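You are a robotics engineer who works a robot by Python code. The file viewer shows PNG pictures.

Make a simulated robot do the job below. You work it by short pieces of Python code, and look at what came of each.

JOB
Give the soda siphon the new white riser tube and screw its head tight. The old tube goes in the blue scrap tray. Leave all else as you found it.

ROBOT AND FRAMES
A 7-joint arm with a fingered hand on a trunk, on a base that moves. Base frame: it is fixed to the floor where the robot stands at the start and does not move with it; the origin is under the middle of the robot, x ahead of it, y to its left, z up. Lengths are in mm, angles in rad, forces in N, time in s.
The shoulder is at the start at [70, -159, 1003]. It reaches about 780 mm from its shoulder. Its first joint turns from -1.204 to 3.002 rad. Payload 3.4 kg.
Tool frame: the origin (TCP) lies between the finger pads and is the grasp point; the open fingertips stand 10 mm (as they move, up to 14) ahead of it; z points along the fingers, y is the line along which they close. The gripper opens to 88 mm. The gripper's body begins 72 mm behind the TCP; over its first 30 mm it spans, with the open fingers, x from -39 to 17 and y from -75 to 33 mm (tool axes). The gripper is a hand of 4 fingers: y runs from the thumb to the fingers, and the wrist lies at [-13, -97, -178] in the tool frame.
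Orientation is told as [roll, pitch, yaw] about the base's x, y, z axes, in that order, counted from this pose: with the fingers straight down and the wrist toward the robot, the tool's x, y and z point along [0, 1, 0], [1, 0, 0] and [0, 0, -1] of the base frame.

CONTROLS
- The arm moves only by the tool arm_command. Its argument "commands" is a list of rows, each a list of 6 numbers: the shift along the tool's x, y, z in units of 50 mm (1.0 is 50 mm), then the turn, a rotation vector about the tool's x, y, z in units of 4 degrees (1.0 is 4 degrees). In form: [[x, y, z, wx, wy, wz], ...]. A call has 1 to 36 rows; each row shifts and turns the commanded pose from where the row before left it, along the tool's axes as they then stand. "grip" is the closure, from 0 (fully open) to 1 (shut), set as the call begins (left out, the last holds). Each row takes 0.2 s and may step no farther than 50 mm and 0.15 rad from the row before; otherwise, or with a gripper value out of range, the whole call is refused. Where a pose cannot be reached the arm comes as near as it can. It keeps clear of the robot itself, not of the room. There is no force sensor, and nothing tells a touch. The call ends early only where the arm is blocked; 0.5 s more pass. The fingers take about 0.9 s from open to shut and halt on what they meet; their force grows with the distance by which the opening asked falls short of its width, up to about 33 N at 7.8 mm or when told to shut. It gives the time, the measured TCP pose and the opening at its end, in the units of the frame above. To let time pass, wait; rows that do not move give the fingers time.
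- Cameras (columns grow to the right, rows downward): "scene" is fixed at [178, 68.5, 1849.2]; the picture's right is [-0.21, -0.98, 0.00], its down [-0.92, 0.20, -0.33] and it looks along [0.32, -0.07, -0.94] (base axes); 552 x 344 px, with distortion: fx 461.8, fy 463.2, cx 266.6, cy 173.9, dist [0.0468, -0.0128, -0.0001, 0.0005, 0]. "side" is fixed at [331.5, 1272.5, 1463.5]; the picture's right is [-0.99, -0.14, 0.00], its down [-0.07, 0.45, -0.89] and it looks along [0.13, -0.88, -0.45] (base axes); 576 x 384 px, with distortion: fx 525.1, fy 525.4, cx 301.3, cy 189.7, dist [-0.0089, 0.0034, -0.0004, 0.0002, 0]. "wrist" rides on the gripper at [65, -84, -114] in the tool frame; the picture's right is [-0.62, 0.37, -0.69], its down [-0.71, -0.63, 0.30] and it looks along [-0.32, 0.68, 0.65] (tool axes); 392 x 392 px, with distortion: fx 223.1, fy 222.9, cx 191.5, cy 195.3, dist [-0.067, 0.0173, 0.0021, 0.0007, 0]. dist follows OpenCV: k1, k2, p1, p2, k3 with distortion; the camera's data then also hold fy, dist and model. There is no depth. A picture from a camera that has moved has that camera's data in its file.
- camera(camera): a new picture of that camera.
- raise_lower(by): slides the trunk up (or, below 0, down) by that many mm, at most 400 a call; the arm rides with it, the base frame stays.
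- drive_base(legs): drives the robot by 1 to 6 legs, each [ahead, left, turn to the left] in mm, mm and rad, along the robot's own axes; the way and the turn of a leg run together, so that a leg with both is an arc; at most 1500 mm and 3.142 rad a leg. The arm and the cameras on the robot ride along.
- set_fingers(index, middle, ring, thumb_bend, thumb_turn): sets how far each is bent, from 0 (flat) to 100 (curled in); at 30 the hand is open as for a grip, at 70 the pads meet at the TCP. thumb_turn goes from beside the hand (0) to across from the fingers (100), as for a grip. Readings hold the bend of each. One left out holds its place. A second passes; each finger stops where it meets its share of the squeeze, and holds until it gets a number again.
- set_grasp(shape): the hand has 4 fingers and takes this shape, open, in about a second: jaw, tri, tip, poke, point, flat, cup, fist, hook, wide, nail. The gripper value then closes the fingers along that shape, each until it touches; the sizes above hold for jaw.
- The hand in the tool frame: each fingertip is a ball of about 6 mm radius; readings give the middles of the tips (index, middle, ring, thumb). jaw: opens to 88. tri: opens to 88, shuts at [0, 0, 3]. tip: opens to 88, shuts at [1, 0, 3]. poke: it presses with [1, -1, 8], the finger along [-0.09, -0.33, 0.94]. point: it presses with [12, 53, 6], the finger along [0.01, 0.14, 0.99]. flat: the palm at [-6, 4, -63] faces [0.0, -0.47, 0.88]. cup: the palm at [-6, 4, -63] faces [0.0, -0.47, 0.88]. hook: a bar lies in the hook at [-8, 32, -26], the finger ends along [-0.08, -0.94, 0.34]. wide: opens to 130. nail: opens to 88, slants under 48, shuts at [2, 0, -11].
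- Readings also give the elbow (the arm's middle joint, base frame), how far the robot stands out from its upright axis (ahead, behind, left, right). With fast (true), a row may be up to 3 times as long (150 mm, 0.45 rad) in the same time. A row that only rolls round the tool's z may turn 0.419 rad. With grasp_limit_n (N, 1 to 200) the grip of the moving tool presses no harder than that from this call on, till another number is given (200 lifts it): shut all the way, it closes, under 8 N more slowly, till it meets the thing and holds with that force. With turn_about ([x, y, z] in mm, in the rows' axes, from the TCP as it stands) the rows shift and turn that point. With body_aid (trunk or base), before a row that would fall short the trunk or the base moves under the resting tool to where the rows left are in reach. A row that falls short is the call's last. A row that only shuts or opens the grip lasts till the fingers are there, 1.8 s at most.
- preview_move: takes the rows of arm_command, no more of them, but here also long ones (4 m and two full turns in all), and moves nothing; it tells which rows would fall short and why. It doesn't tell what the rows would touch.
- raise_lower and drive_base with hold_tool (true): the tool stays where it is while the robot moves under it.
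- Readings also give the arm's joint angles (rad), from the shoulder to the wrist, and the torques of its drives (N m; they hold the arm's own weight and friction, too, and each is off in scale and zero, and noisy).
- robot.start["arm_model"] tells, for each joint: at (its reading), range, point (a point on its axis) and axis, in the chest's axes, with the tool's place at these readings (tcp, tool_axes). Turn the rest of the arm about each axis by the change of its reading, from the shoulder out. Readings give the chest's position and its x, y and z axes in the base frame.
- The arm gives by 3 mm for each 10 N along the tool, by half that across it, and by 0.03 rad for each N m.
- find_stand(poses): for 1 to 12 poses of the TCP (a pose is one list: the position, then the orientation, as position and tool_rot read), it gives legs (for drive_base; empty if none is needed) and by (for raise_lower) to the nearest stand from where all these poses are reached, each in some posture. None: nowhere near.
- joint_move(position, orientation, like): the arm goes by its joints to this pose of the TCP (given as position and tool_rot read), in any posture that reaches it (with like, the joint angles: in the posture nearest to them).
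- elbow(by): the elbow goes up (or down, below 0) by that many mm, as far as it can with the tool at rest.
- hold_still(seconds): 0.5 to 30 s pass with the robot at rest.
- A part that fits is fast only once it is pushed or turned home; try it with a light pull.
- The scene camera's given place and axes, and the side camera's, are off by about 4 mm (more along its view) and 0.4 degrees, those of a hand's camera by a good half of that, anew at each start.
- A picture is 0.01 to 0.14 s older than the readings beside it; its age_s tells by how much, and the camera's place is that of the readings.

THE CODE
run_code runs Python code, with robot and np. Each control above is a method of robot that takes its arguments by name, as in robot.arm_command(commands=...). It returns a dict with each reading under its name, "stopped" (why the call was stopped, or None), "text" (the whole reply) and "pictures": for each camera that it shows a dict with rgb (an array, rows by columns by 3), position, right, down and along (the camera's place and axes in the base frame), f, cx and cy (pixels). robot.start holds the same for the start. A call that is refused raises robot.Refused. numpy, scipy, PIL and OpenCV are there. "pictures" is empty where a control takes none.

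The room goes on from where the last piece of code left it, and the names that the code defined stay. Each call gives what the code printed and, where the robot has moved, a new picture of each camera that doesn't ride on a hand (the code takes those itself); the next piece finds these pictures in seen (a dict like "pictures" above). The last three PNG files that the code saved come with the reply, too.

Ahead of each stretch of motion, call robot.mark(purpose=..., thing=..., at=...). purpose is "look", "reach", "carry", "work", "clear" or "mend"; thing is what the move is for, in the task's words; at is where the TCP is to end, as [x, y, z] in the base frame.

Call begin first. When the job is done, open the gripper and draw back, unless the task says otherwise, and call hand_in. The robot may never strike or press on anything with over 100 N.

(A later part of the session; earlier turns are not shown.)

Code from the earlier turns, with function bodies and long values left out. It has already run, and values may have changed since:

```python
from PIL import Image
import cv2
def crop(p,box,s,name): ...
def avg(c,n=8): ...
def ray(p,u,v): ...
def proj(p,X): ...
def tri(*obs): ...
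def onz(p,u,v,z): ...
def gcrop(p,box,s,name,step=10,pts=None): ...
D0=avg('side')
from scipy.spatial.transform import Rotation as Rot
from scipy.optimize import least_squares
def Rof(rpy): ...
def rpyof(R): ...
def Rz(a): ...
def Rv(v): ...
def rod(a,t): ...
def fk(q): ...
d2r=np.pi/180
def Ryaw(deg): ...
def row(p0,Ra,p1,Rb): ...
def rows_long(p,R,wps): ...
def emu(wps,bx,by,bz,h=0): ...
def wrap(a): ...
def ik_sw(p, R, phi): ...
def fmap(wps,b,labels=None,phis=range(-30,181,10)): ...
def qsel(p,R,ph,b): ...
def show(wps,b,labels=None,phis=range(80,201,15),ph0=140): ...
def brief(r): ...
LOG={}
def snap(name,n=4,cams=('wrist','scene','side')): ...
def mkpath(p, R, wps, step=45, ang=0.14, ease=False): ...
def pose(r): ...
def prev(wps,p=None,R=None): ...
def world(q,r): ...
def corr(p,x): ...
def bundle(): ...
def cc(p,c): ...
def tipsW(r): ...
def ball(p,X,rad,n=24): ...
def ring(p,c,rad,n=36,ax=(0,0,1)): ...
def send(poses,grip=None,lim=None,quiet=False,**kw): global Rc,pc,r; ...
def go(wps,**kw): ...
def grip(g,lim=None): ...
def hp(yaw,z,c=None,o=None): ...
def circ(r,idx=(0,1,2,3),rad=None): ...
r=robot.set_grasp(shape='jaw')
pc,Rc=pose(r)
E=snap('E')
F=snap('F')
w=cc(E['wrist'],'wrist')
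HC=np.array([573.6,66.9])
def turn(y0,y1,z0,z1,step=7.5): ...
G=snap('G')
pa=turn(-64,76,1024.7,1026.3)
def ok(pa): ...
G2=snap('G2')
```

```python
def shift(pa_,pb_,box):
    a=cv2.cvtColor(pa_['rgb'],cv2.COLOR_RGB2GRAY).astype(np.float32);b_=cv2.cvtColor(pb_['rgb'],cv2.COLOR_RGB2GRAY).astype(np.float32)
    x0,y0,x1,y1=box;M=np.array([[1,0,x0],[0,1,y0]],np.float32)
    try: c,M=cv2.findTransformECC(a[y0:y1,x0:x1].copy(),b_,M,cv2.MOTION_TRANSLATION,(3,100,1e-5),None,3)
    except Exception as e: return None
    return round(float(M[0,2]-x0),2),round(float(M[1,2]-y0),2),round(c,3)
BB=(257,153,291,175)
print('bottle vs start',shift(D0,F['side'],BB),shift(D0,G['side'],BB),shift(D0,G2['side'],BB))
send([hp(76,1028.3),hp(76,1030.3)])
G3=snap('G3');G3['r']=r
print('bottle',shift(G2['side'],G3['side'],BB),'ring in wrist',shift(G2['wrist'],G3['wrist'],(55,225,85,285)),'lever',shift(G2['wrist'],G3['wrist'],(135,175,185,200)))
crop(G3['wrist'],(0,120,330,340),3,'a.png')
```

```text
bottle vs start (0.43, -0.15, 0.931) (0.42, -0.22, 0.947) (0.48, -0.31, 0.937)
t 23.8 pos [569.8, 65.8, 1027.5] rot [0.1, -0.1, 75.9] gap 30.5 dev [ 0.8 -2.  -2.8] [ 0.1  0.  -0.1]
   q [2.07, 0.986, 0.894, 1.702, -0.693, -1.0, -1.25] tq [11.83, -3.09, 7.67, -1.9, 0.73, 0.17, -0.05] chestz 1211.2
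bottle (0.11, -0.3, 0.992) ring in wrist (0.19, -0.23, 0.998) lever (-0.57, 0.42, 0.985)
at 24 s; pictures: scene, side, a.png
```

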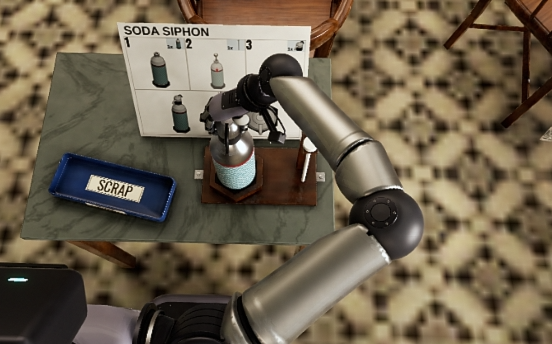

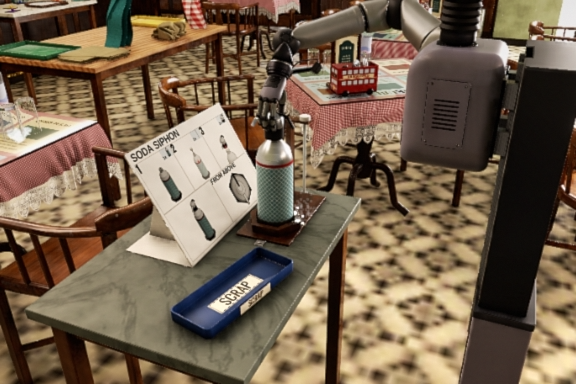

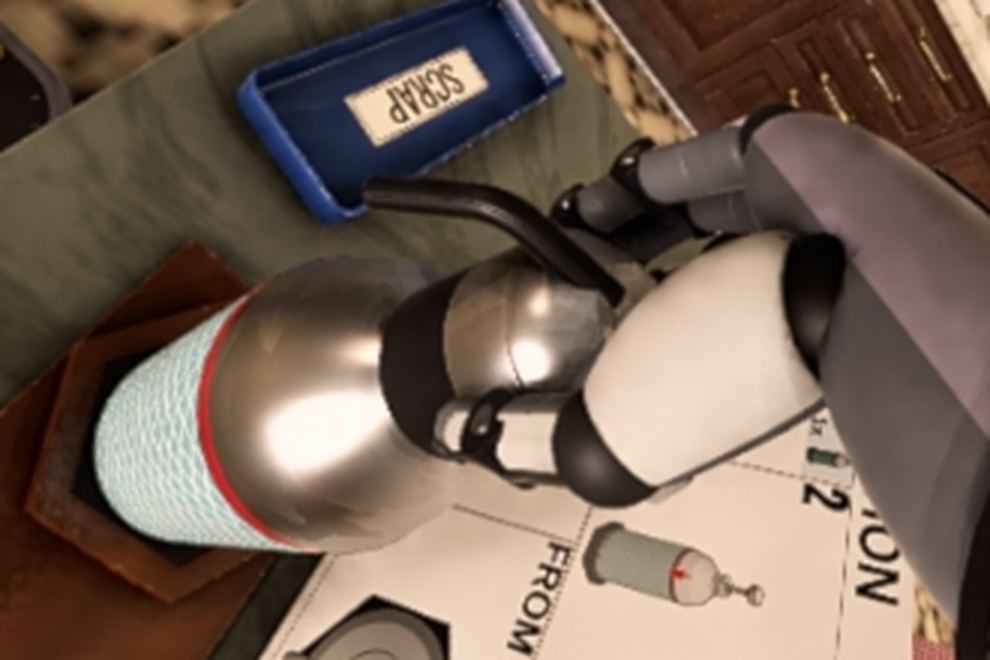

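```python
def swing(y0,y1,z0,z1,zt=1068):
    n=int(np.ceil(abs(y1-y0)/8.3));out=[]
    sm=lambda s:np.sin(min(max(s,0),1)*np.pi/2)
    for i in range(1,n+1):
        y=y0+(y1-y0)*i/n
        a=sm(abs(y-y0)/33);b_=sm(abs(y1-y)/33)
        z=z0+(zt-z0)*a if i<=n/2 else z1+(zt-z1)*b_
        out.append(hp(y,z))
    return out
pa=[hp(76,1026.3)]*3+swing(76,-104,1026.3,1025.5)
robot.mark(purpose='reach',thing='siphon head',at=list(hp(-104,1025.5)[0]))
if ok(pa):
    send(pa,grip=0)
    E2=snap('E2');E2['r']=r
    crop(E2['wrist'],(0,120,330,340),3,'a.png')
```

```text
t 29.3 pos [579.0, 63.0, 1027.1] rot [-0.1, -0.4, -104.1] gap 81.7 dev [ 0.8 -3.   1.6] [-0.4  0.2 -0.1]
   q [2.328, 0.19, 0.522, 1.745, -1.159, -1.349, 2.569] tq [10.43, 0.44, 2.11, -2.28, -0.31, -0.29, 0.03] chestz 1211.8
at 37 s; pictures: scene, side, a.png
```

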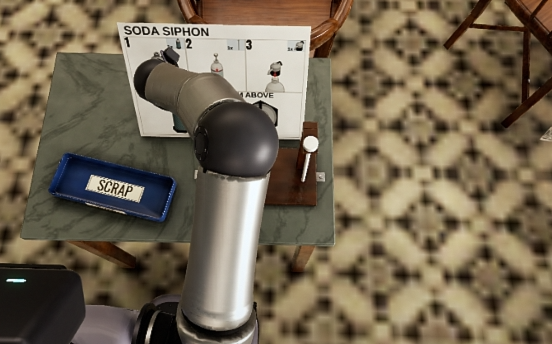

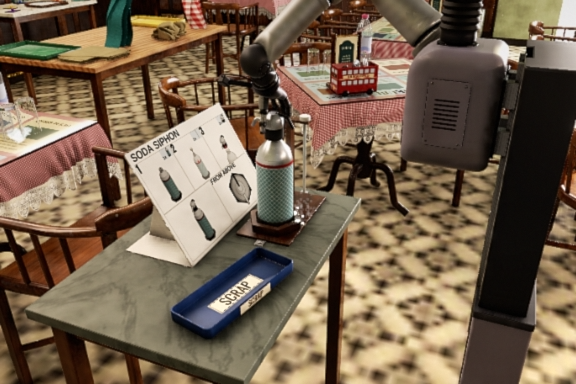

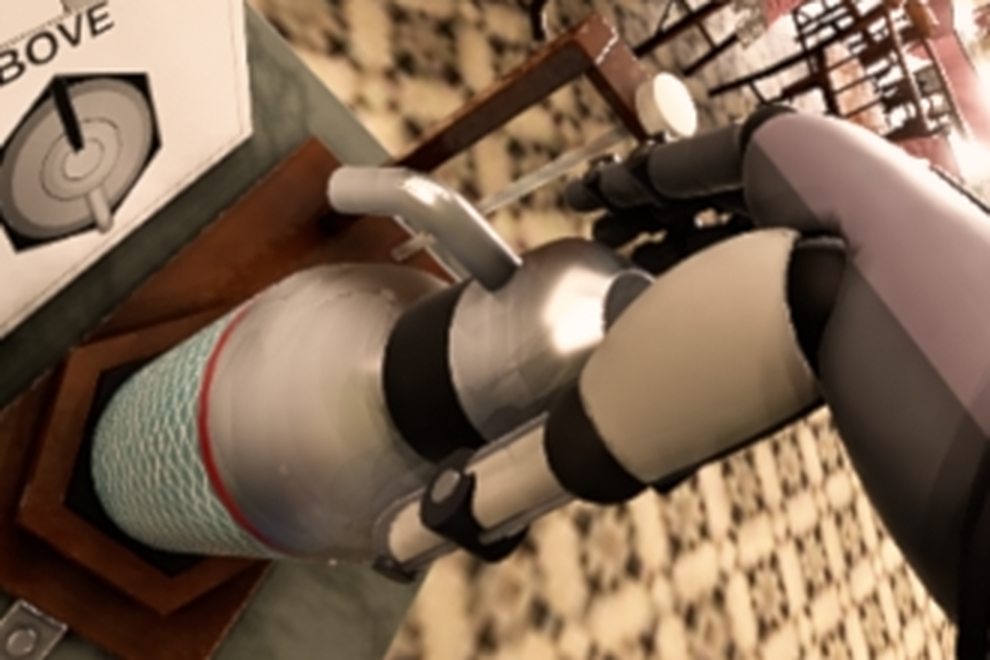

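```python
def camR(p):
    M=np.stack([p['right'],p['down'],p['along']],1);u,s,vt=np.linalg.svd(M);return u@vt
ms=[]
for k in 'CEFG':
    p,R=pose(LOG[k]['r']);w=LOG[k]['wrist'];ms.append((R.T@(w['position']-p),R.T@camR(w)));print(ms[-1][0].round(1))
MP=np.mean([m[0] for m in ms],0);MR=Rot.from_matrix([m[1] for m in ms]).mean().as_matrix()
def tcp_from(w):
    R=camR(w)@MR.T;return w['position']-R@MP,R
p,R=tcp_from(E2['wrist']);print(p.round(1),(rpyof(R)/d2r).round(2),pc.round(1))
print(r['text'])
print(shift(E['wrist'],E2['wrist'],(55,225,85,285)),shift(E['wrist'],E2['wrist'],(190,120,235,170)),shift(D0,E2['side'],BB))
```

```text
[  65.   -82.4 -113.8]
[  64.5  -82.5 -114. ]
[  65.8  -81.7 -113.9]
[  64.8  -81.5 -114. ]
[ 578.7   64.3 1025.8] [-4.0000e-02 -3.4000e-01 -1.0398e+02] [ 578.2   66.  1025.5]
t: 29.3
position: [579.0, 63.0, 1027.1]
tool_rot: [-0.001, -0.007, -1.817]
finger_gap: 81.7
shape: jaw
bend: [30.0, 30.0, 30.0, 34.0, 97.0]
fingertips: [[4.3, 50.7, 2.0], [-8.7, 49.0, 4.7], [-22.7, 49.6, -0.5], [0.2, -51.1, 1.4]]
joint angles: [2.328, 0.19, 0.522, 1.745, -1.159, -1.349, 2.569]
joint torques: [10.43, 0.44, 2.11, -2.28, -0.31, -0.29, 0.03]
elbow: [383.5, 63.1, 1384.6]
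joints allow a turn about the tool's z of: [1.745, -4.887]
trunk travel left (down, up): [-835.0, 5.0]
robot x, y, heading: [148.8, 322.0, -0.241]
stands out: [565.0, 225.0, 254.0, 264.0]
chest position: [149.9, 322.5, 1211.8]
chest axes: [[0.9708, -0.2398, -0.0007], [0.2398, 0.9708, 0.0007], [0.0005, -0.0009, 1.0]]
(1.19, 1.26, 0.994) (-0.7, 0.88, 0.97) (0.58, -0.23, 0.941)
at 37 s; pictures: none, as the robot has not moved
```

```python
pc=pc+np.array([0.3,-1.2,0.3])
robot.mark(purpose='work',thing='siphon head',at=list(hp(76,1028)[0]))
send([hp(-104,1025.5)]*5,grip=1);circ(r)
F2=snap('F2',cams=('wrist','side'));F2['r']=r
pa=turn(-104,76,1025.5,1027.3)
if ok(pa):
    send(pa);circ(r)
    G4=snap('G4',cams=('wrist','side'));G4['r']=r
    send([hp(76,1029.3),hp(76,1031.3)])
    G5=snap('G5');G5['r']=r
    print('bottle',shift(D0,G4['side'],BB),shift(G4['side'],G5['side'],BB),'ring in wrist',shift(G4['wrist'],G5['wrist'],(55,225,85,285)))
    crop(G5['wrist'],(0,120,330,340),3,'a.png');crop(G5['side'],(235,70,320,240),6,'b.png')
```

```text
t 38.8 pos [579.7, 65.3, 1026.6] rot [-0.1, -0.4, -104.0] gap 44.0 dev [ 1.5 -0.7  1.1] [-0.4  0.2  0. ]
   q [2.328, 0.187, 0.524, 1.747, -1.157, -1.347, 2.571] tq [11.07, 0.41, 2.75, -2.37, -0.16, -0.23, -0.06] chestz 1211.8
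tips [[5.1, 27.4, 3.9], [-9.9, 28.7, 2.9], [-23.2, 25.6, -0.3], [0.8, -28.1, 3.1]] 
 circle [-7.4  0.2 29.5] res [ 0.4 -0.9  0.5 -0.1] world [ 572.5   66.9 1026.6]
t 44.2 pos [569.1, 67.5, 1028.9] rot [-0.1, -0.1, 75.9] gap 31.4 dev [ 0.1 -0.3  1.6] [ 0.1 -0.1 -0.1]
   q [2.452, 0.211, -0.094, 1.705, -2.485, 0.979, 0.927] tq [10.9, -2.45, 1.19, -4.08, 0.56, 0.08, -0.14] chestz 1211.7
tips [[6.1, 25.1, 2.7], [-8.4, 27.4, 3.0], [-23.0, 22.2, -0.3], [0.3, -25.2, 2.5]] 
 circle [-6.2  0.9 26.9] res [ 0.2 -0.4  0.2 -0. ] world [ 575.3   66.9 1028.9]
t 45.0 pos [570.2, 66.7, 1028.4] rot [0.0, -0.1, 75.9] gap 31.1 dev [ 1.2 -1.1 -2.9] [ 0.1 -0.  -0.1]
   q [2.456, 0.208, -0.096, 1.703, -2.484, 0.983, 0.932] tq [13.89, -1.66, 1.46, -4.95, 0.94, 0.65, -0.05] chestz 1211.4
bottle (0.18, -0.28, 0.945) (-0.5, -0.28, 0.986) ring in wrist (-0.31, -0.2, 0.997)
at 45 s; pictures: scene, side, a.png, b.png
```

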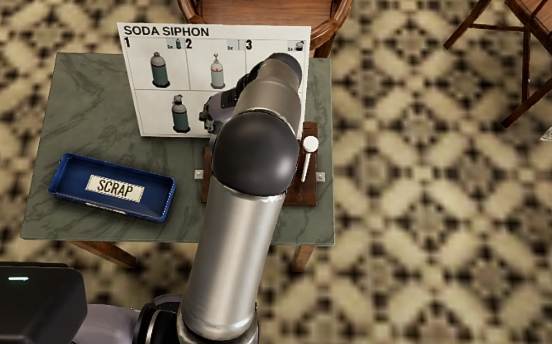

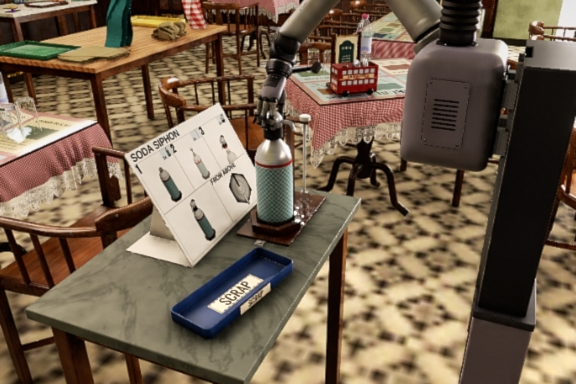

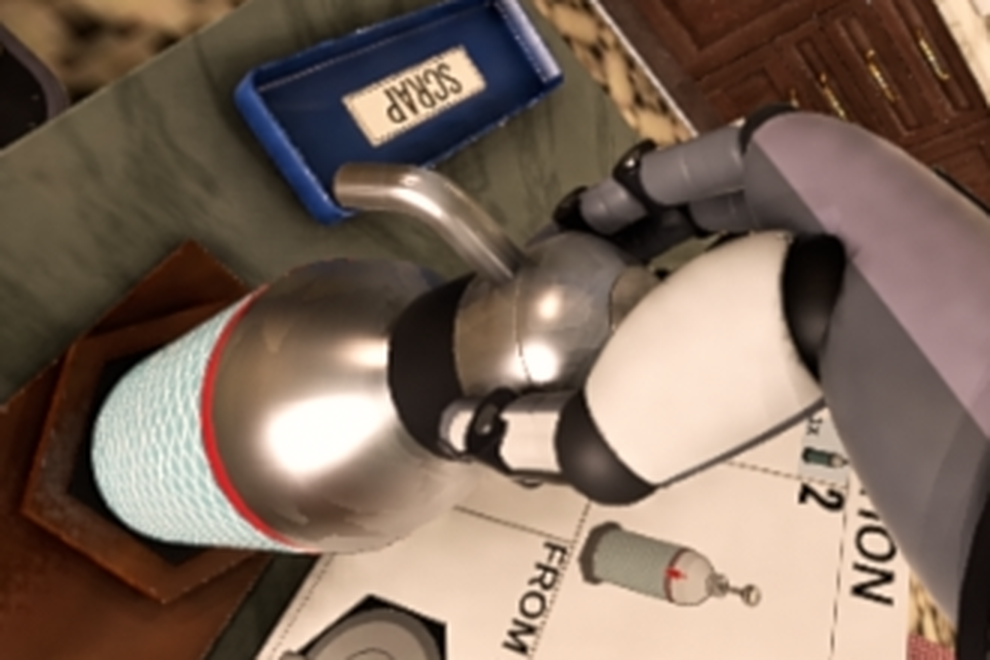

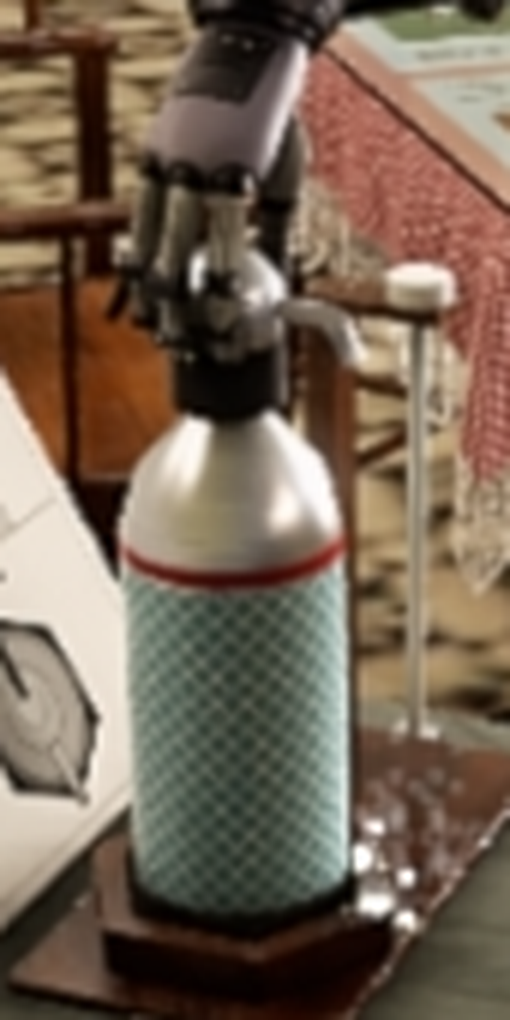

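```python
pa=[hp(76,1027.5)]*3+swing(76,-104,1027.5,1027)
robot.mark(purpose='reach',thing='siphon head',at=list(hp(-104,1027)[0]))
if ok(pa):
    send(pa,grip=0)
    E3=snap('E3',n=2,cams=('wrist','side'));E3['r']=r
    p,R=tcp_from(E3['wrist']);print((p-pc).round(1),(rpyof(R)/d2r).round(2))
    crop(E3['wrist'],(0,120,330,340),3,'a.png')
    print(ok(turn(-104,76,1027,1028.8)))
```

```text
t 50.5 pos [579.0, 66.2, 1027.4] rot [-0.1, -0.1, -104.0] gap 81.0 dev [0.8 0.2 0.4] [-0.1  0.1  0. ]
   q [2.442, -0.075, 0.288, 1.745, -0.859, -1.114, 2.414] tq [10.19, 0.87, 0.39, -3.21, -0.17, -0.41, 0.02] chestz 1212.4
[1.9 2.2 0.3] [-4.0000e-02 -1.1000e-01 -1.0404e+02]
True
at 54 s; pictures: scene, side, a.png
```

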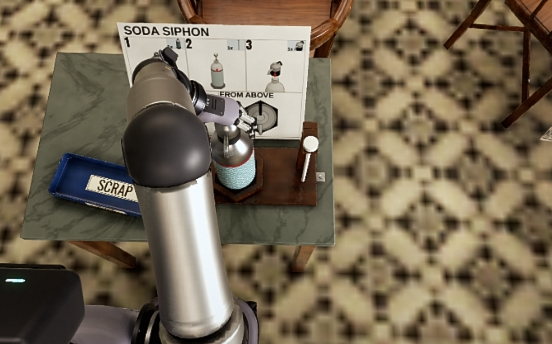

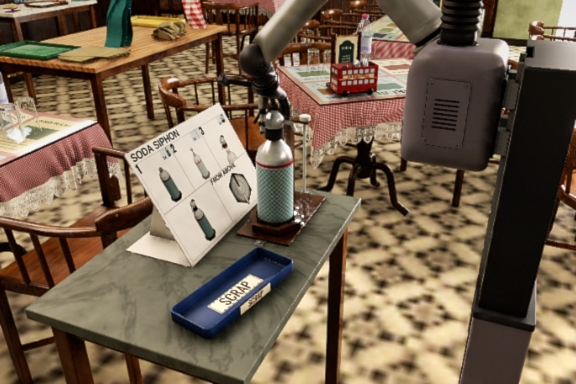

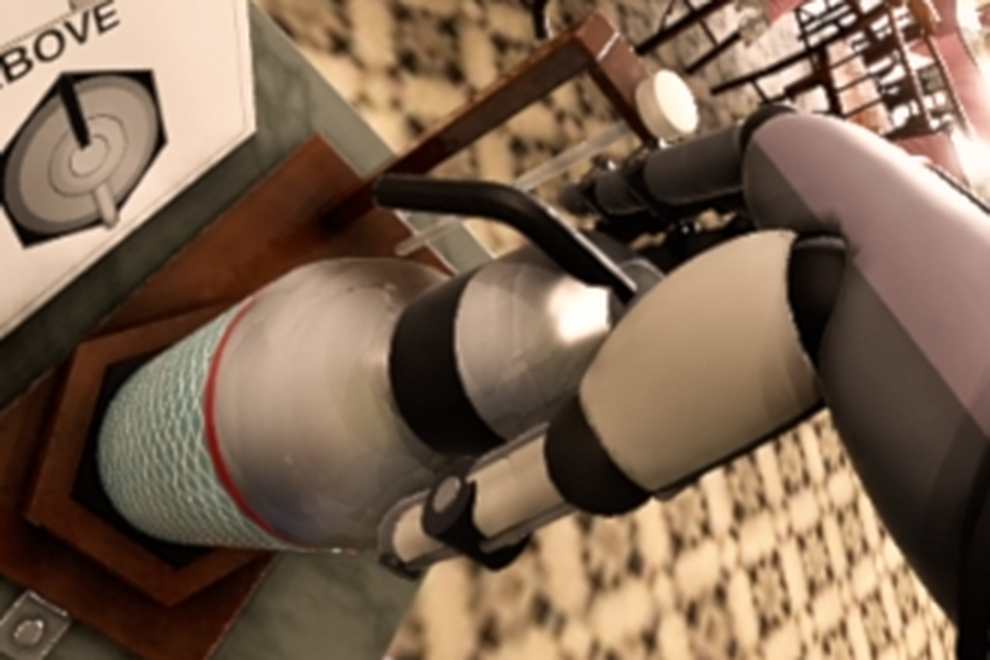

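```python
pc=pc+np.array([0.8,0.8,0.3])
robot.mark(purpose='work',thing='siphon head',at=list(hp(76,1029)[0]))
send([hp(-104,1027)]*6,grip=1);circ(r)
F3=snap('F3',n=2,cams=('wrist','side'));F3['r']=r
pa=turn(-104,76,1027,1029)
if ok(pa):
    send(pa);circ(r)
    G6=snap('G6',n=2,cams=('wrist','side'));G6['r']=r
    send([hp(76,1031),hp(76,1033)])
    G7=snap('G7');G7['r']=r
    print('bottle',shift(D0,G6['side'],BB),shift(G6['side'],G7['side'],BB),'ring in wrist',shift(G6['wrist'],G7['wrist'],(55,225,85,285)))
    crop(G7['wrist'],(0,120,330,340),3,'a.png');crop(G7['side'],(235,70,320,240),6,'b.png')
```

```text
t 56.7 pos [578.3, 65.4, 1026.7] rot [0.0, -0.1, -104.0] gap 55.6 dev [ 0.1 -0.6 -0.3] [-0.1  0.   0. ]
   q [2.445, -0.073, 0.284, 1.751, -0.86, -1.11, 2.414] tq [10.54, 1.26, 0.81, -2.94, -0.19, -0.27, -0.02] chestz 1212.4
tips [[5.4, 47.1, 2.6], [-9.1, 27.8, 4.2], [-22.4, 29.6, -0.3], [-0.7, -29.8, 2.6]] 
 circle [18.9  6.7 41.6] res [ 1.  -6.5  5.7 -0.2] world [ 595.1   54.4 1026.7]
t 62.2 pos [570.4, 64.7, 1026.6] rot [-0.2, -0.2, 76.1] gap 41.8 dev [ 1.4 -3.1 -2.4] [ 0.2 -0.2  0.1]
   q [2.45, 0.227, -0.084, 1.702, -2.508, 0.974, 0.937] tq [13.3, -2.45, 1.3, -4.22, 0.65, 0.45, 0.03] chestz 1212.7
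tips [[3.8, 30.1, 4.5], [-10.8, 30.3, 3.9], [-22.5, 28.3, 1.6], [-0.8, -20.0, 1.6]] 
 circle [-7.6  5.5 26.5] res [ 0.7 -1.4  0.8 -0.1] world [ 579.1   68.2 1026.6]
t 63.2 pos [568.9, 65.8, 1028.0] rot [-0.1, -0.1, 76.0] gap 41.6 dev [-0.1 -2.  -5. ] [ 0.1 -0.1 -0. ]
   q [2.457, 0.225, -0.086, 1.705, -2.506, 0.976, 0.942] tq [15.31, -1.94, 1.77, -5.2, 0.85, 0.9, 0.07] chestz 1212.6
bottle (-0.42, -0.07, 0.936) (-0.21, -0.5, 0.993) ring in wrist (-0.04, 0.28, 0.999)
at 63 s; pictures: scene, side, a.png, b.png
```

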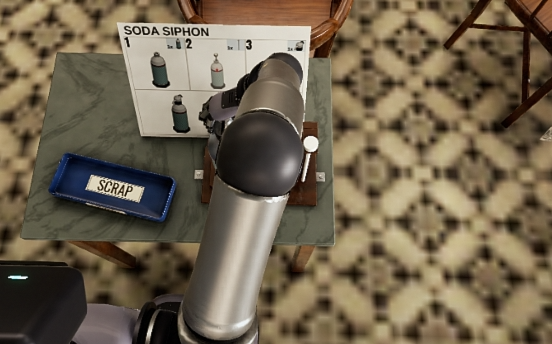

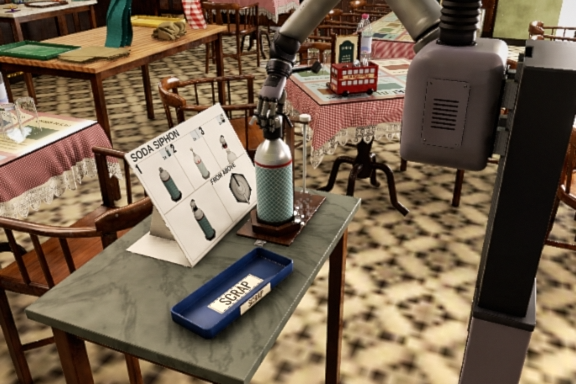

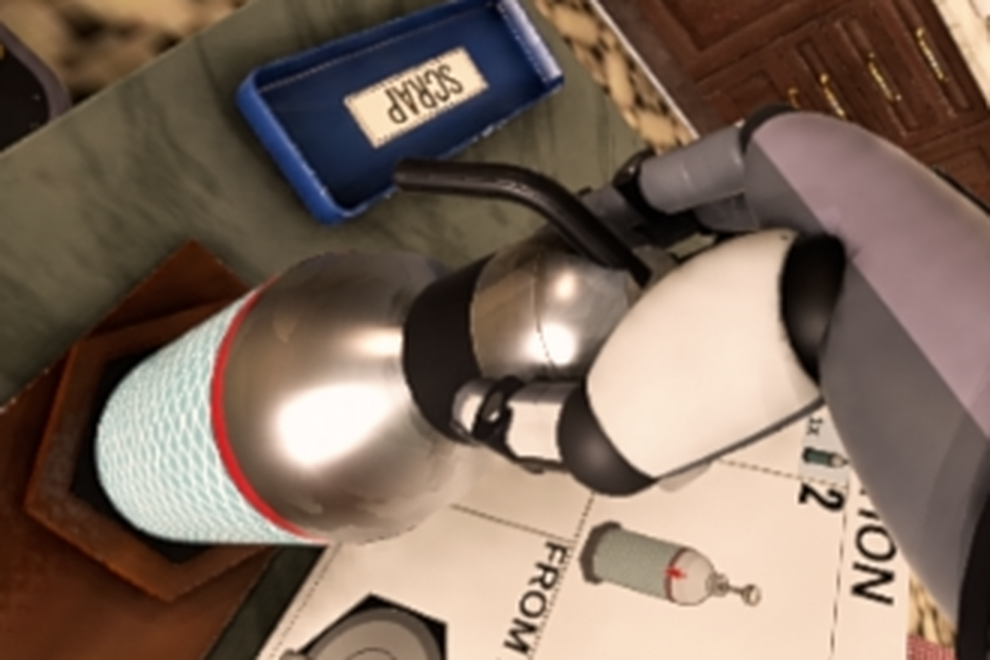

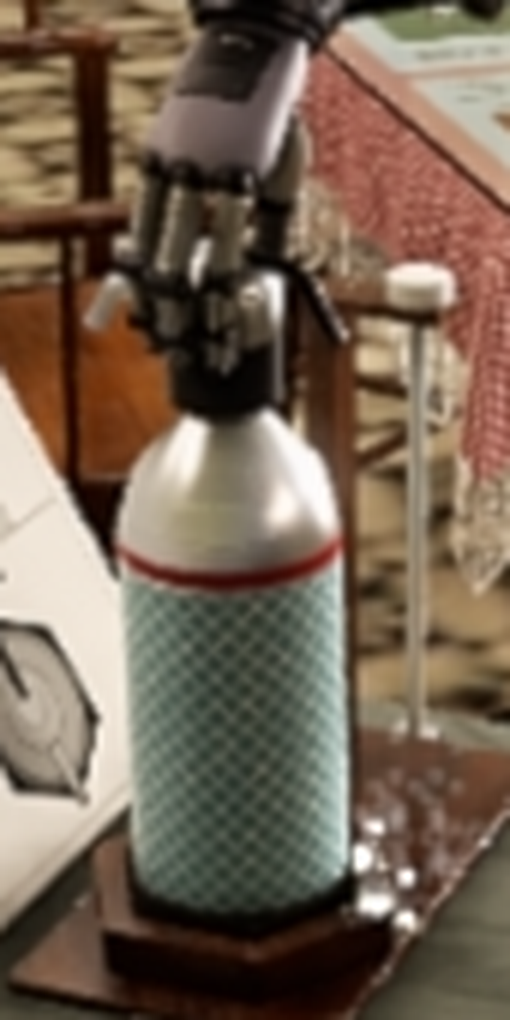

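```python
off=np.array([-6.8,5.3,0])
robot.mark(purpose='mend',thing='siphon head',at=list(hp(76,1028)[0]))
send([hp(76,1030),hp(76,1027.5)]);circ(r,rad=26.8)
G8=snap('G8',n=2,cams=('wrist','side'));G8['r']=r
send([hp(76,1030),hp(76,1032)])
G9=snap('G9');G9['r']=r
print('bottle',shift(D0,G8['side'],BB),shift(G8['side'],G9['side'],BB),'ring in wrist',shift(G8['wrist'],G9['wrist'],(55,225,85,285)))
crop(G9['wrist'],(0,120,330,340),3,'a.png');crop(G9['side'],(235,70,320,240),6,'b.png')
```

```text
t 63.8 pos [566.1, 61.0, 1026.1] rot [-0.2, -0.2, 76.0] gap 41.5 dev [ 0.4 -2.4 -1.4] [ 0.2 -0.2 -0. ]
   q [2.456, 0.234, -0.094, 1.71, -2.506, 0.974, 0.927] tq [12.31, -1.88, 0.73, -4.75, 0.35, 0.31, -0.01] chestz 1213.1
tips [[3.8, 30.1, 4.5], [-10.8, 30.3, 3.9], [-22.5, 28.3, 1.6], [-0.8, -20.0, 1.6]] 
 circle [-7.8  5.3 25. ] res [ 0.6 -1.6  0.5 -0.6] world [ 574.9   64.2 1026.1]
t 64.6 pos [566.8, 61.6, 1028.3] rot [0.1, 0.0, 76.0] gap 41.5 dev [ 1.1 -1.8 -3.7] [ 0.   0.1 -0. ]
   q [2.461, 0.229, -0.098, 1.712, -2.508, 0.977, 0.93] tq [15.15, -2.55, 1.7, -4.83, 0.92, 0.87, 0.09] chestz 1212.3
bottle (0.43, -0.28, 0.945) (0.01, -0.16, 0.994) ring in wrist (0.44, -0.37, 0.998)
at 65 s; pictures: scene, side, a.png, b.png
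```

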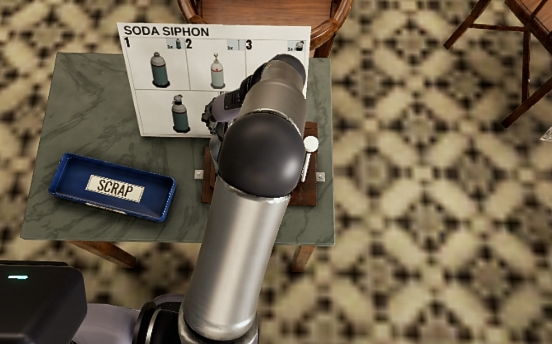

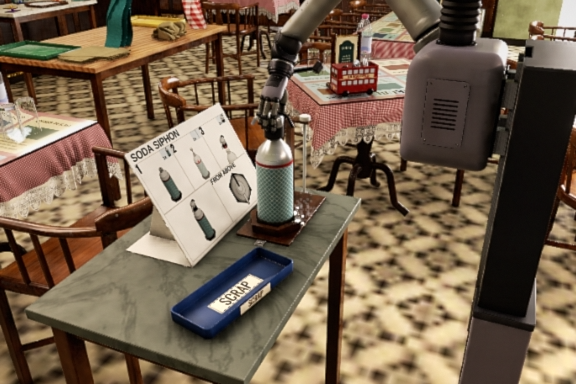

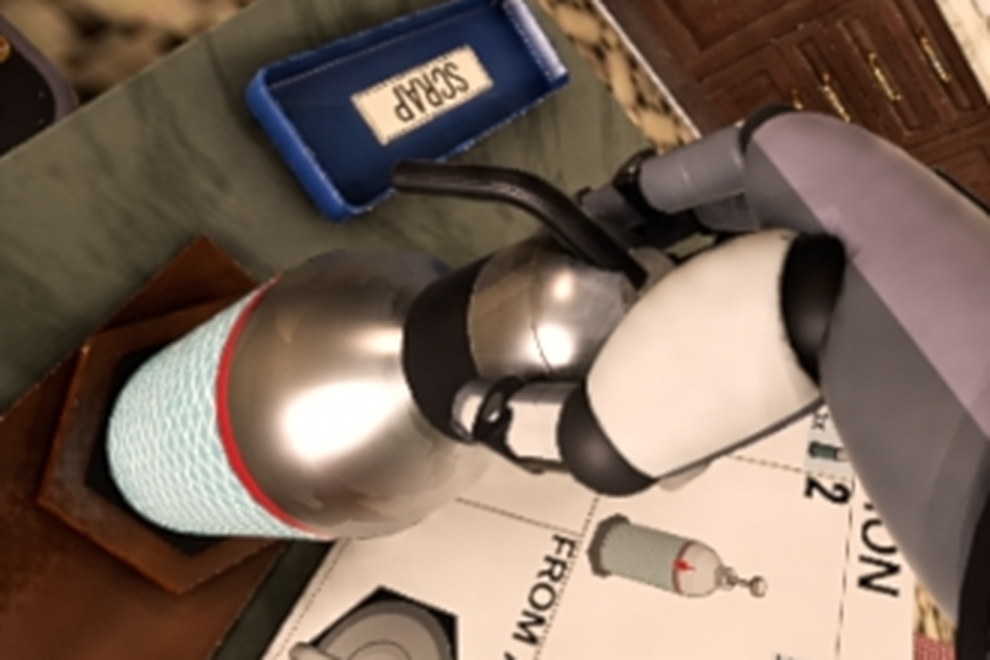

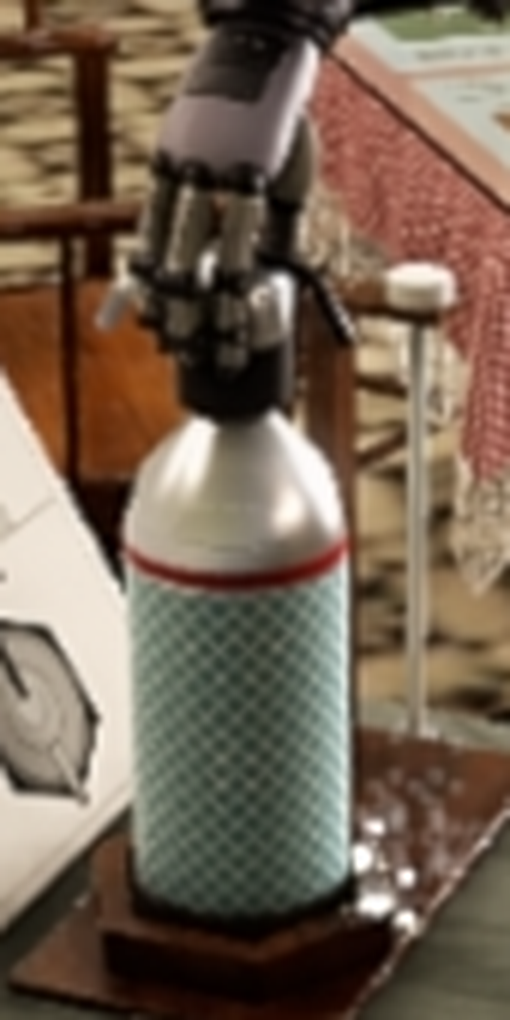

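```python
def edge(p,c0=271,c1=277,r0=135,r1=146):
    g=cv2.cvtColor(p['rgb'],cv2.COLOR_RGB2GRAY).astype(float)[r0:r1,c0:c1].mean(1)
    lo=g[:2].mean();hi=g[-2:].mean();h=lo+0.4*(hi-lo);i=np.argmax(g>h)
    return round(r0+i-1+(h-g[i-1])/(g[i]-g[i-1]),2)
for k in ['C','E','F','G','G2','E2','F2','G4','E3','F3','G6','G8','G9']:
    print(k,edge(LOG[k]['side']),shift(D0,LOG[k]['side'],BB))
ims=[Image.fromarray(LOG[k]['wrist']['rgb']).crop((90,150,260,320)).resize((510,510),Image.BICUBIC) for k in ['E','E2','E3','F3']]
M=Image.new('RGB',(1020,1020))
for i,im in enumerate(ims): M.paste(im,((i%2)*510,(i//2)*510))
M.save('a.png')
```

```text
C 141.73 (0.21, -0.16, 0.948)
E 141.72 (0.22, -0.1, 0.946)
F 141.69 (0.43, -0.15, 0.931)
G 141.55 (0.42, -0.22, 0.947)
G2 140.89 (0.48, -0.31, 0.937)
E2 140.91 (0.58, -0.23, 0.941)
F2 140.88 (0.6, -0.28, 0.943)
G4 140.65 (0.18, -0.28, 0.945)
E3 140.69 (0.6, -0.29, 0.942)
F3 140.7 (0.6, -0.29, 0.942)
G6 139.69 (-0.42, -0.07, 0.936)
G8 140.34 (0.43, -0.28, 0.945)
G9 140.21 (0.45, -0.47, 0.932)
at 65 s; pictures: a.png
```

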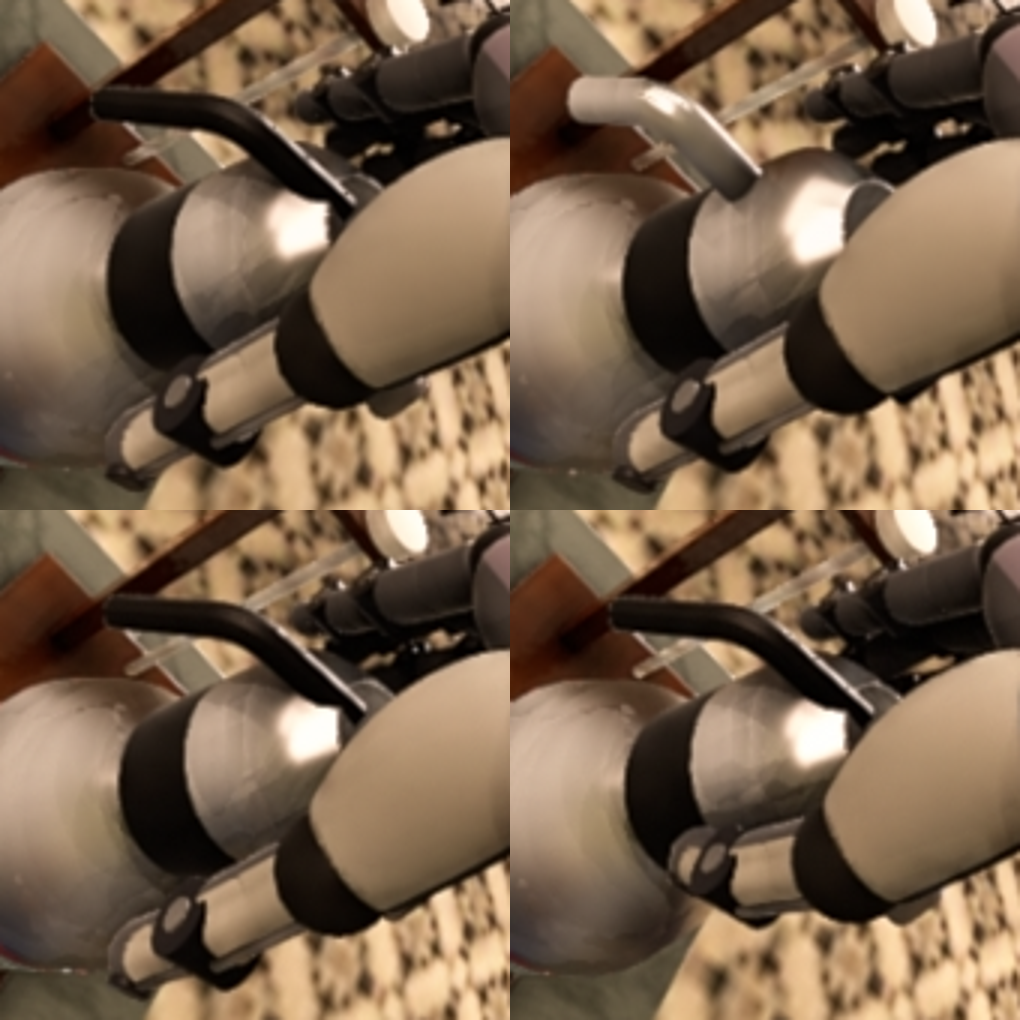

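```python
pa=[hp(76,1027.5)]*3
off=np.array([-4.7,0.2,0])
pa+=swing(76,-104,1027.5,1028)
robot.mark(purpose='reach',thing='siphon head',at=list(hp(-104,1028)[0]))
if ok(pa):
    send(pa,grip=0.12);print(r['bend'],r['fingertips'])
    E4=snap('E4',n=1,cams=('wrist','side'));E4['r']=r
    p,R=tcp_from(E4['wrist']);print((p-pc).round(1),(rpyof(R)/d2r).round(2))
    grip(1);circ(r,rad=26.8);print(r['bend'])
    F4=snap('F4',n=2,cams=('wrist','side'));F4['r']=r
    crop(F4['wrist'],(0,120,330,340),3,'a.png')
    print(ok(turn(-104,76,1027,1028.8)),shift(D0,F4['side'],BB))
```

```text
t 70.1 pos [579.1, 65.4, 1028.4] rot [0.0, 0.1, -103.9] gap 81.2 dev [ 0.9 -0.6  0.4] [ 0.1 -0.   0.1]
   q [2.457, -0.093, 0.264, 1.752, -0.829, -1.091, 2.388] tq [9.88, 0.77, 0.17, -2.61, -0.33, -0.26, 0.06] chestz 1211.6
[33.0, 34.0, 35.0, 33.0, 97.0] [[4.6, 45.0, 4.0], [-10.1, 44.3, 4.0], [-23.9, 45.4, 0.7], [-0.2, -44.9, 3.1]]
[0.7 0.5 0.9] [ 2.0000e-02  1.7000e-01 -1.0371e+02]
t 72.6 pos [579.0, 65.8, 1027.5] rot [-0.1, 0.1, -103.5] gap 48.5 dev [ 0.8 -0.2 -0.5] [0.1 0.1 0.5]
   q [2.457, -0.094, 0.265, 1.754, -0.831, -1.087, 2.386] tq [10.4, 2.15, -0.78, -3.18, -0.56, -0.71, 0.01] chestz 1211.9
tips [[4.6, 30.0, 5.5], [-10.1, 30.4, 3.4], [-23.8, 30.7, 0.1], [1.1, -21.9, 2.1]] 
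 circle [-8.7  5.2 25. ] res [ 1.3 -1.6  2.8  2.1] world [ 569.3   62.7 1027.5]
[45.0, 48.0, 48.0, 54.0, 100.0]
True (0.75, -0.86, 0.95)
at 73 s; pictures: scene, side, a.png
```

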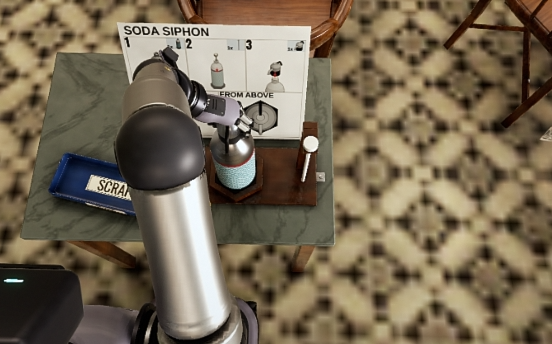

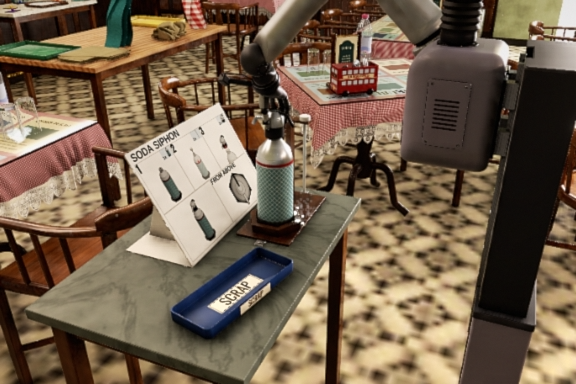

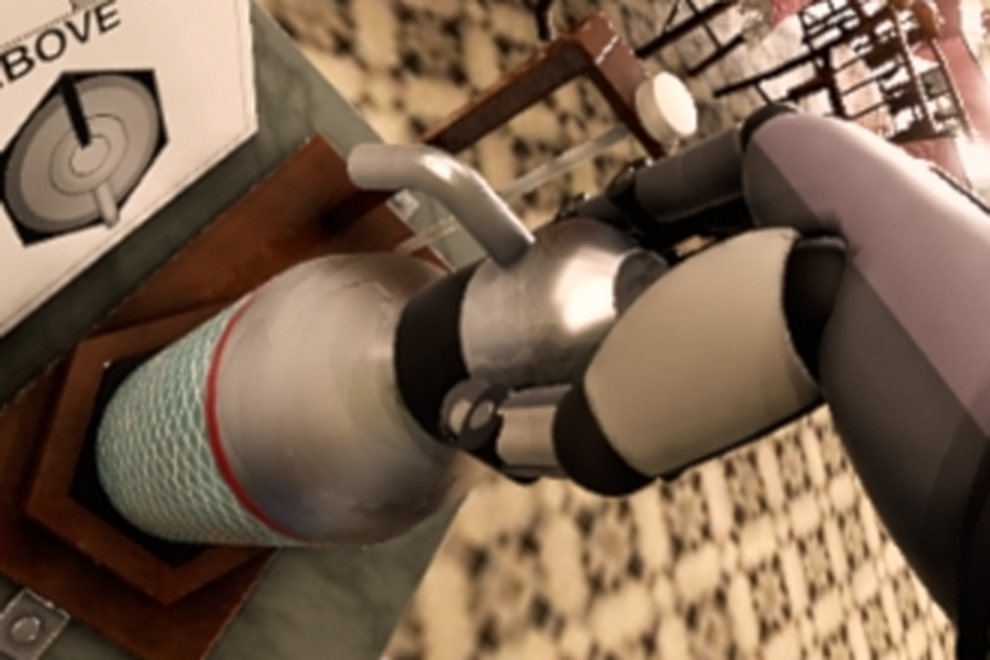

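```python
off=np.array([-4.5,4.4,0])
robot.mark(purpose='work',thing='siphon head',at=list(hp(76,1029.5)[0]))
send([hp(-104,1027.8)]+turn(-104,-89,1027.8,1028));x=circ(r,rad=26.8);print(r['bend'])
F5=snap('F5',n=2,cams=('wrist','side'));print(shift(D0,F5['side'],BB))
```

```text
t 73.8 pos [577.4, 70.9, 1028.0] rot [-0.2, 0.0, -88.9] gap 42.2 dev [-0.6 -0.5  0. ] [-0.   0.2  0.1]
   q [2.522, -0.103, 0.271, 1.874, -0.96, -0.937, 2.299] tq [11.75, 2.02, -0.39, -3.78, -0.81, -0.6, -0.01] chestz 1212.2
tips [[4.1, 28.9, 5.2], [-10.7, 29.8, 4.2], [-23.4, 27.0, -0.1], [3.8, -21.6, 1.3]] 
 circle [-7.3  3.9 25. ] res [ 0.6 -0.7  1.3  1. ] world [ 570.2   66.8 1028. ]
[47.0, 48.0, 51.0, 55.0, 99.0]
(0.49, -0.27, 0.938)
at 74 s; pictures: scene, side
```

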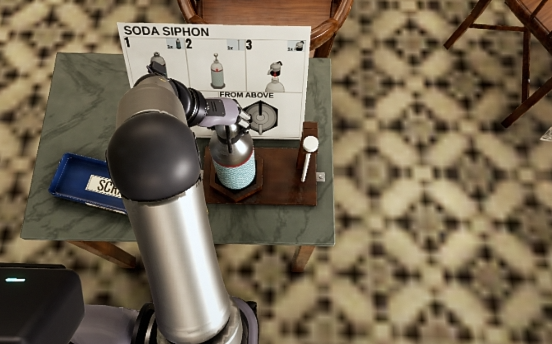

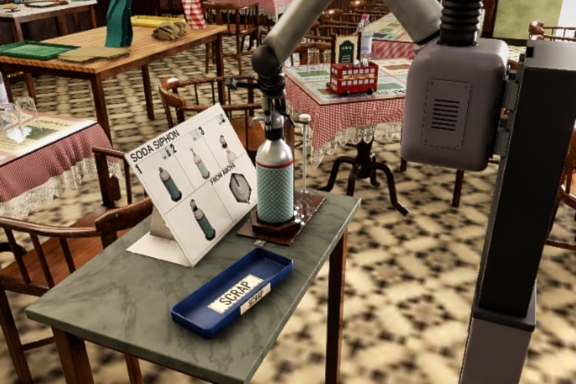

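```python
off=np.array([-5.2,4.2,0])
pa=turn(-89,100,1028,1029.5)
if ok(pa):
    send(pa);circ(r,rad=26.8)
    G10=snap('G10',n=2,cams=('wrist','side'));G10['r']=r
    send([hp(100,1031.5),hp(100,1033.5)])
    G11=snap('G11');G11['r']=r
    print('bottle',shift(D0,G10['side'],BB),shift(G10['side'],G11['side'],BB),'ring in wrist',shift(G10['wrist'],G11['wrist'],(55,225,85,285)),edge(G10['side']),edge(G11['side']))
    crop(G11['wrist'],(0,120,330,340),3,'a.png');crop(G11['side'],(235,70,320,240),6,'b.png')
```

```text
t 79.6 pos [569.9, 59.6, 1030.8] rot [0.2, 0.2, 99.9] gap 41.5 dev [ 0.7 -2.3  1.3] [-0.2  0.2 -0.1]
   q [2.327, 0.065, -0.183, 1.496, -2.515, 1.307, 0.649] tq [13.58, -1.6, 0.13, -4.9, 0.51, 0.72, -0.07] chestz 1211.5
tips [[5.4, 29.3, 5.9], [-10.3, 30.2, 4.0], [-24.4, 26.7, 0.0], [-1.7, -22.3, 1.8]] 
 circle [-7.3  4.6 25. ] res [ 0.9 -1.1  1.1  0.7] world [ 576.3   65.4 1030.8]
t 80.2 pos [570.4, 57.8, 1030.1] rot [0.2, 0.2, 100.0] gap 41.6 dev [ 1.2 -4.1 -3.4] [-0.2  0.2 -0. ]
   q [2.328, 0.063, -0.183, 1.494, -2.515, 1.311, 0.651] tq [16.51, -1.6, -0.11, -4.88, 0.86, 1.18, 0.04] chestz 1212.8
bottle (-0.06, -0.57, 0.946) (-0.19, -0.22, 0.991) ring in wrist (0.08, -0.15, 0.999) 139.77 139.29
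at 80 s; pictures: scene, side, a.png, b.png
```

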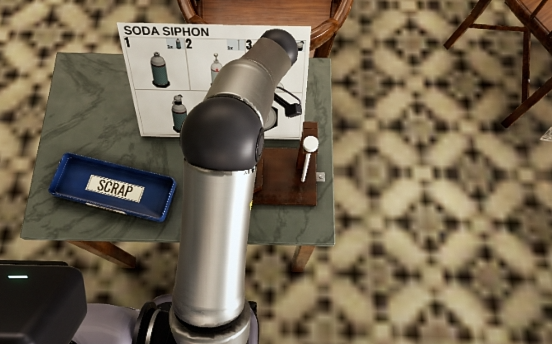

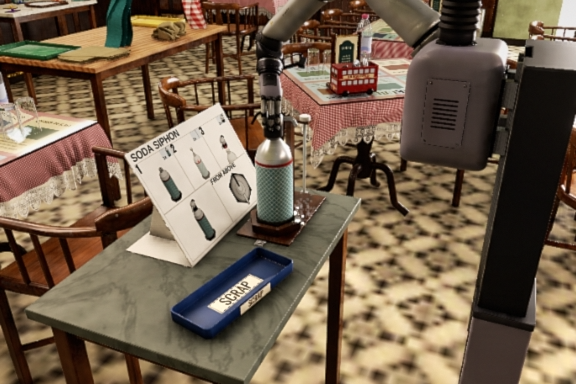

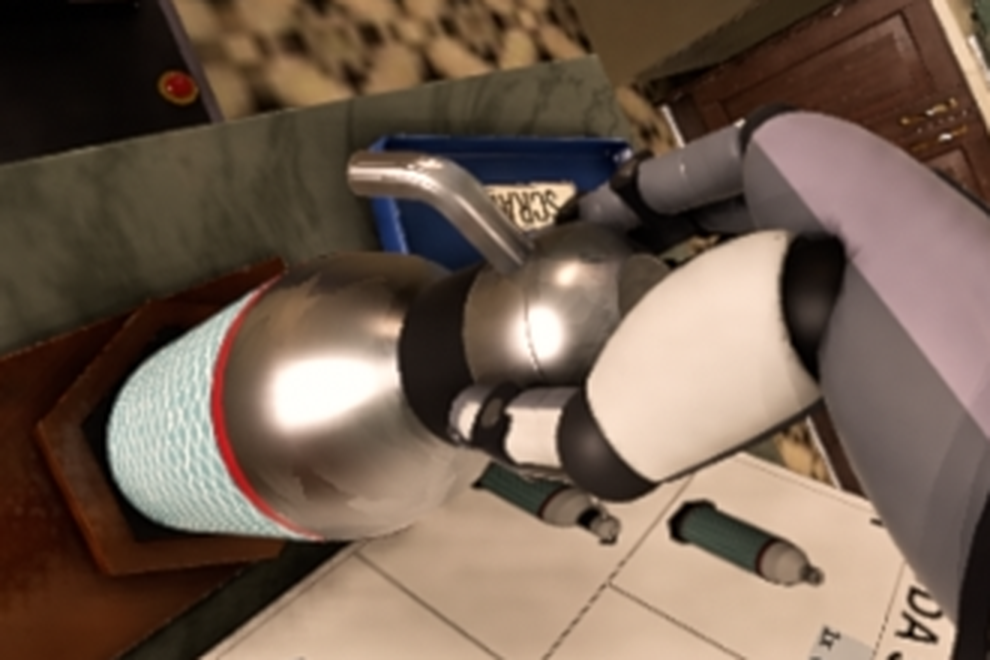

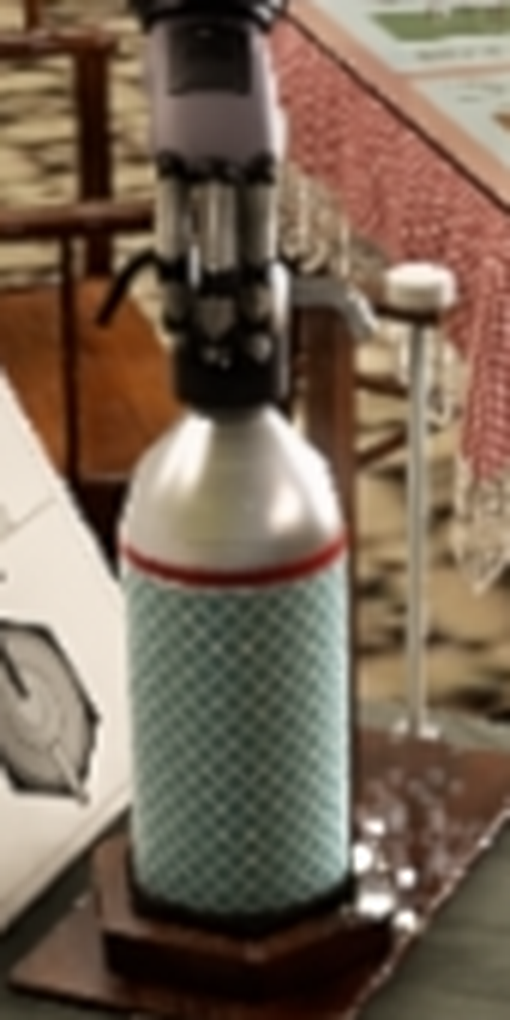

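```python
from scipy.ndimage import map_coordinates,gaussian_filter
def edgepts(p,c,rad,ths,chan,mode,w=5):
    img=gaussian_filter(chan(p['rgb'].astype(float)),0.7);out=[]
    for t in ths:
        e=np.array([np.cos(t),np.sin(t),0]);a=proj(p,c+rad*e)[0];tg=proj(p,c+rad*np.array([np.cos(t+.02),np.sin(t+.02),0]))[0]-a
        n=np.array([-tg[1],tg[0]]);n/=np.linalg.norm(n)
        if n@(a-proj(p,c)[0])<0:n=-n
        s=np.arange(-w,w+.01,.1);v=map_coordinates(img,[a[1]+s*n[1],a[0]+s*n[0]],order=3)
        f={'ridge':v,'fall':-np.gradient(v),'rise':np.gradient(v)}[mode];out.append(a+s[f.argmax()]*n)
    return np.array(out)
gray=lambda im:np.sqrt(im.mean(2));red=lambda im:(im[...,0]-im[...,1])/(im.sum(2)+30)
def rdist(p,uv,c,rad): return np.array([np.linalg.norm(onz2(p,u,v,c[2])[:2]-c[:2])-rad for u,v in uv])
def onz2(p,u,v,z):
    o,d=ray(p,u,v);return o+d*(z-o[2])/d[2]
def headfit(k,zh=1018,c0=None):
    p=cc(LOG[k]['wrist'],'wrist');c0=HC if c0 is None else c0;az=np.arctan2(*(p['position'][:2]-c0)[::-1])
    u1=edgepts(p,np.r_[c0,923],46.5,az+np.linspace(-.9,.9,25),red,'ridge',6)
    u2=edgepts(p,np.r_[c0,zh],23,az+np.linspace(0,1.1,16),gray,'fall',6)
    B0=np.array([573.6,66.9,745])
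    def f(x):
        ax=np.array([x[0],x[1],1]);return np.r_[rdist(p,u1,B0+ax*(x[3]-745),46.5),rdist(p,u2,B0+ax*(x[2]-745),23),(x[3]-923)/1.0]
    so=least_squares(f,[0,0,zh,923],loss='soft_l1',f_scale=.3,x_scale=[.003,.003,1,1]);x=so.x
    print(k,'head xy',(B0[:2]+x[:2]*275).round(1),'z',x[2].round(1),'ring z',x[3].round(1),'diff',(x[2]-x[3]).round(2),'rms',np.sqrt((so.fun**2).mean()).round(2));return p,u1,u2
for k in ['E','F','G','G2','G3','E2','F2','G4','G5','E3','F3','G6','G8','G9','E4','F4','F5','G10','G11']: p,u1,u2=headfit(k)
gcrop(p,(40,160,240,320),5,'a.png',pts=np.vstack([u1,u2]))
```

```text
E head xy [571.9  65.9] z 1013.5 ring z 923.2 diff 90.32 rms 1.99
F head xy [572.6  64.7] z 1013.6 ring z 923.5 diff 90.15 rms 2.66
G head xy [571.6  62.7] z 1013.0 ring z 923.4 diff 89.6 rms 3.06
G2 head xy [576.8  64.6] z 1016.9 ring z 923.2 diff 93.68 rms 2.58
G3 head xy [575.9  63. ] z 1020.6 ring z 923.2 diff 97.45 rms 2.51
E2 head xy [571.   64.7] z 1014.7 ring z 923.2 diff 91.51 rms 1.87
F2 head xy [573.9  65.4] z 1016.1 ring z 923.3 diff 92.75 rms 2.21
G4 head xy [577.7  65.5] z 1017.5 ring z 923.2 diff 94.27 rms 2.46
G5 head xy [577.5  65.2] z 1018.2 ring z 923.2 diff 95.03 rms 2.41
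E3 head xy [572.2  66.3] z 1017.1 ring z 923.2 diff 93.95 rms 1.47
F3 head xy [571.4  66.5] z 1016.7 ring z 923.3 diff 93.31 rms 2.53
G6 head xy [579.2  69.5] z 1009.4 ring z 923.2 diff 86.15 rms 2.75
G8 head xy [576.5  65.4] z 1019.2 ring z 923.1 diff 96.03 rms 1.93
G9 head xy [576.1  64.6] z 1020.0 ring z 923.2 diff 96.81 rms 2.23
E4 head xy [572.1  67.5] z 1019.6 ring z 923.3 diff 96.36 rms 2.19
F4 head xy [570.7  61.4] z 1004.7 ring z 923.4 diff 81.26 rms 3.03
F5 head xy [572.7  66.2] z 1013.9 ring z 923.4 diff 90.48 rms 2.66
G10 head xy [577.3  65.4] z 1020.3 ring z 923.2 diff 97.09 rms 2.52
G11 head xy [579.5  65.4] z 1020.1 ring z 923.2 diff 96.92 rms 2.97
at 80 s; pictures: a.png
```

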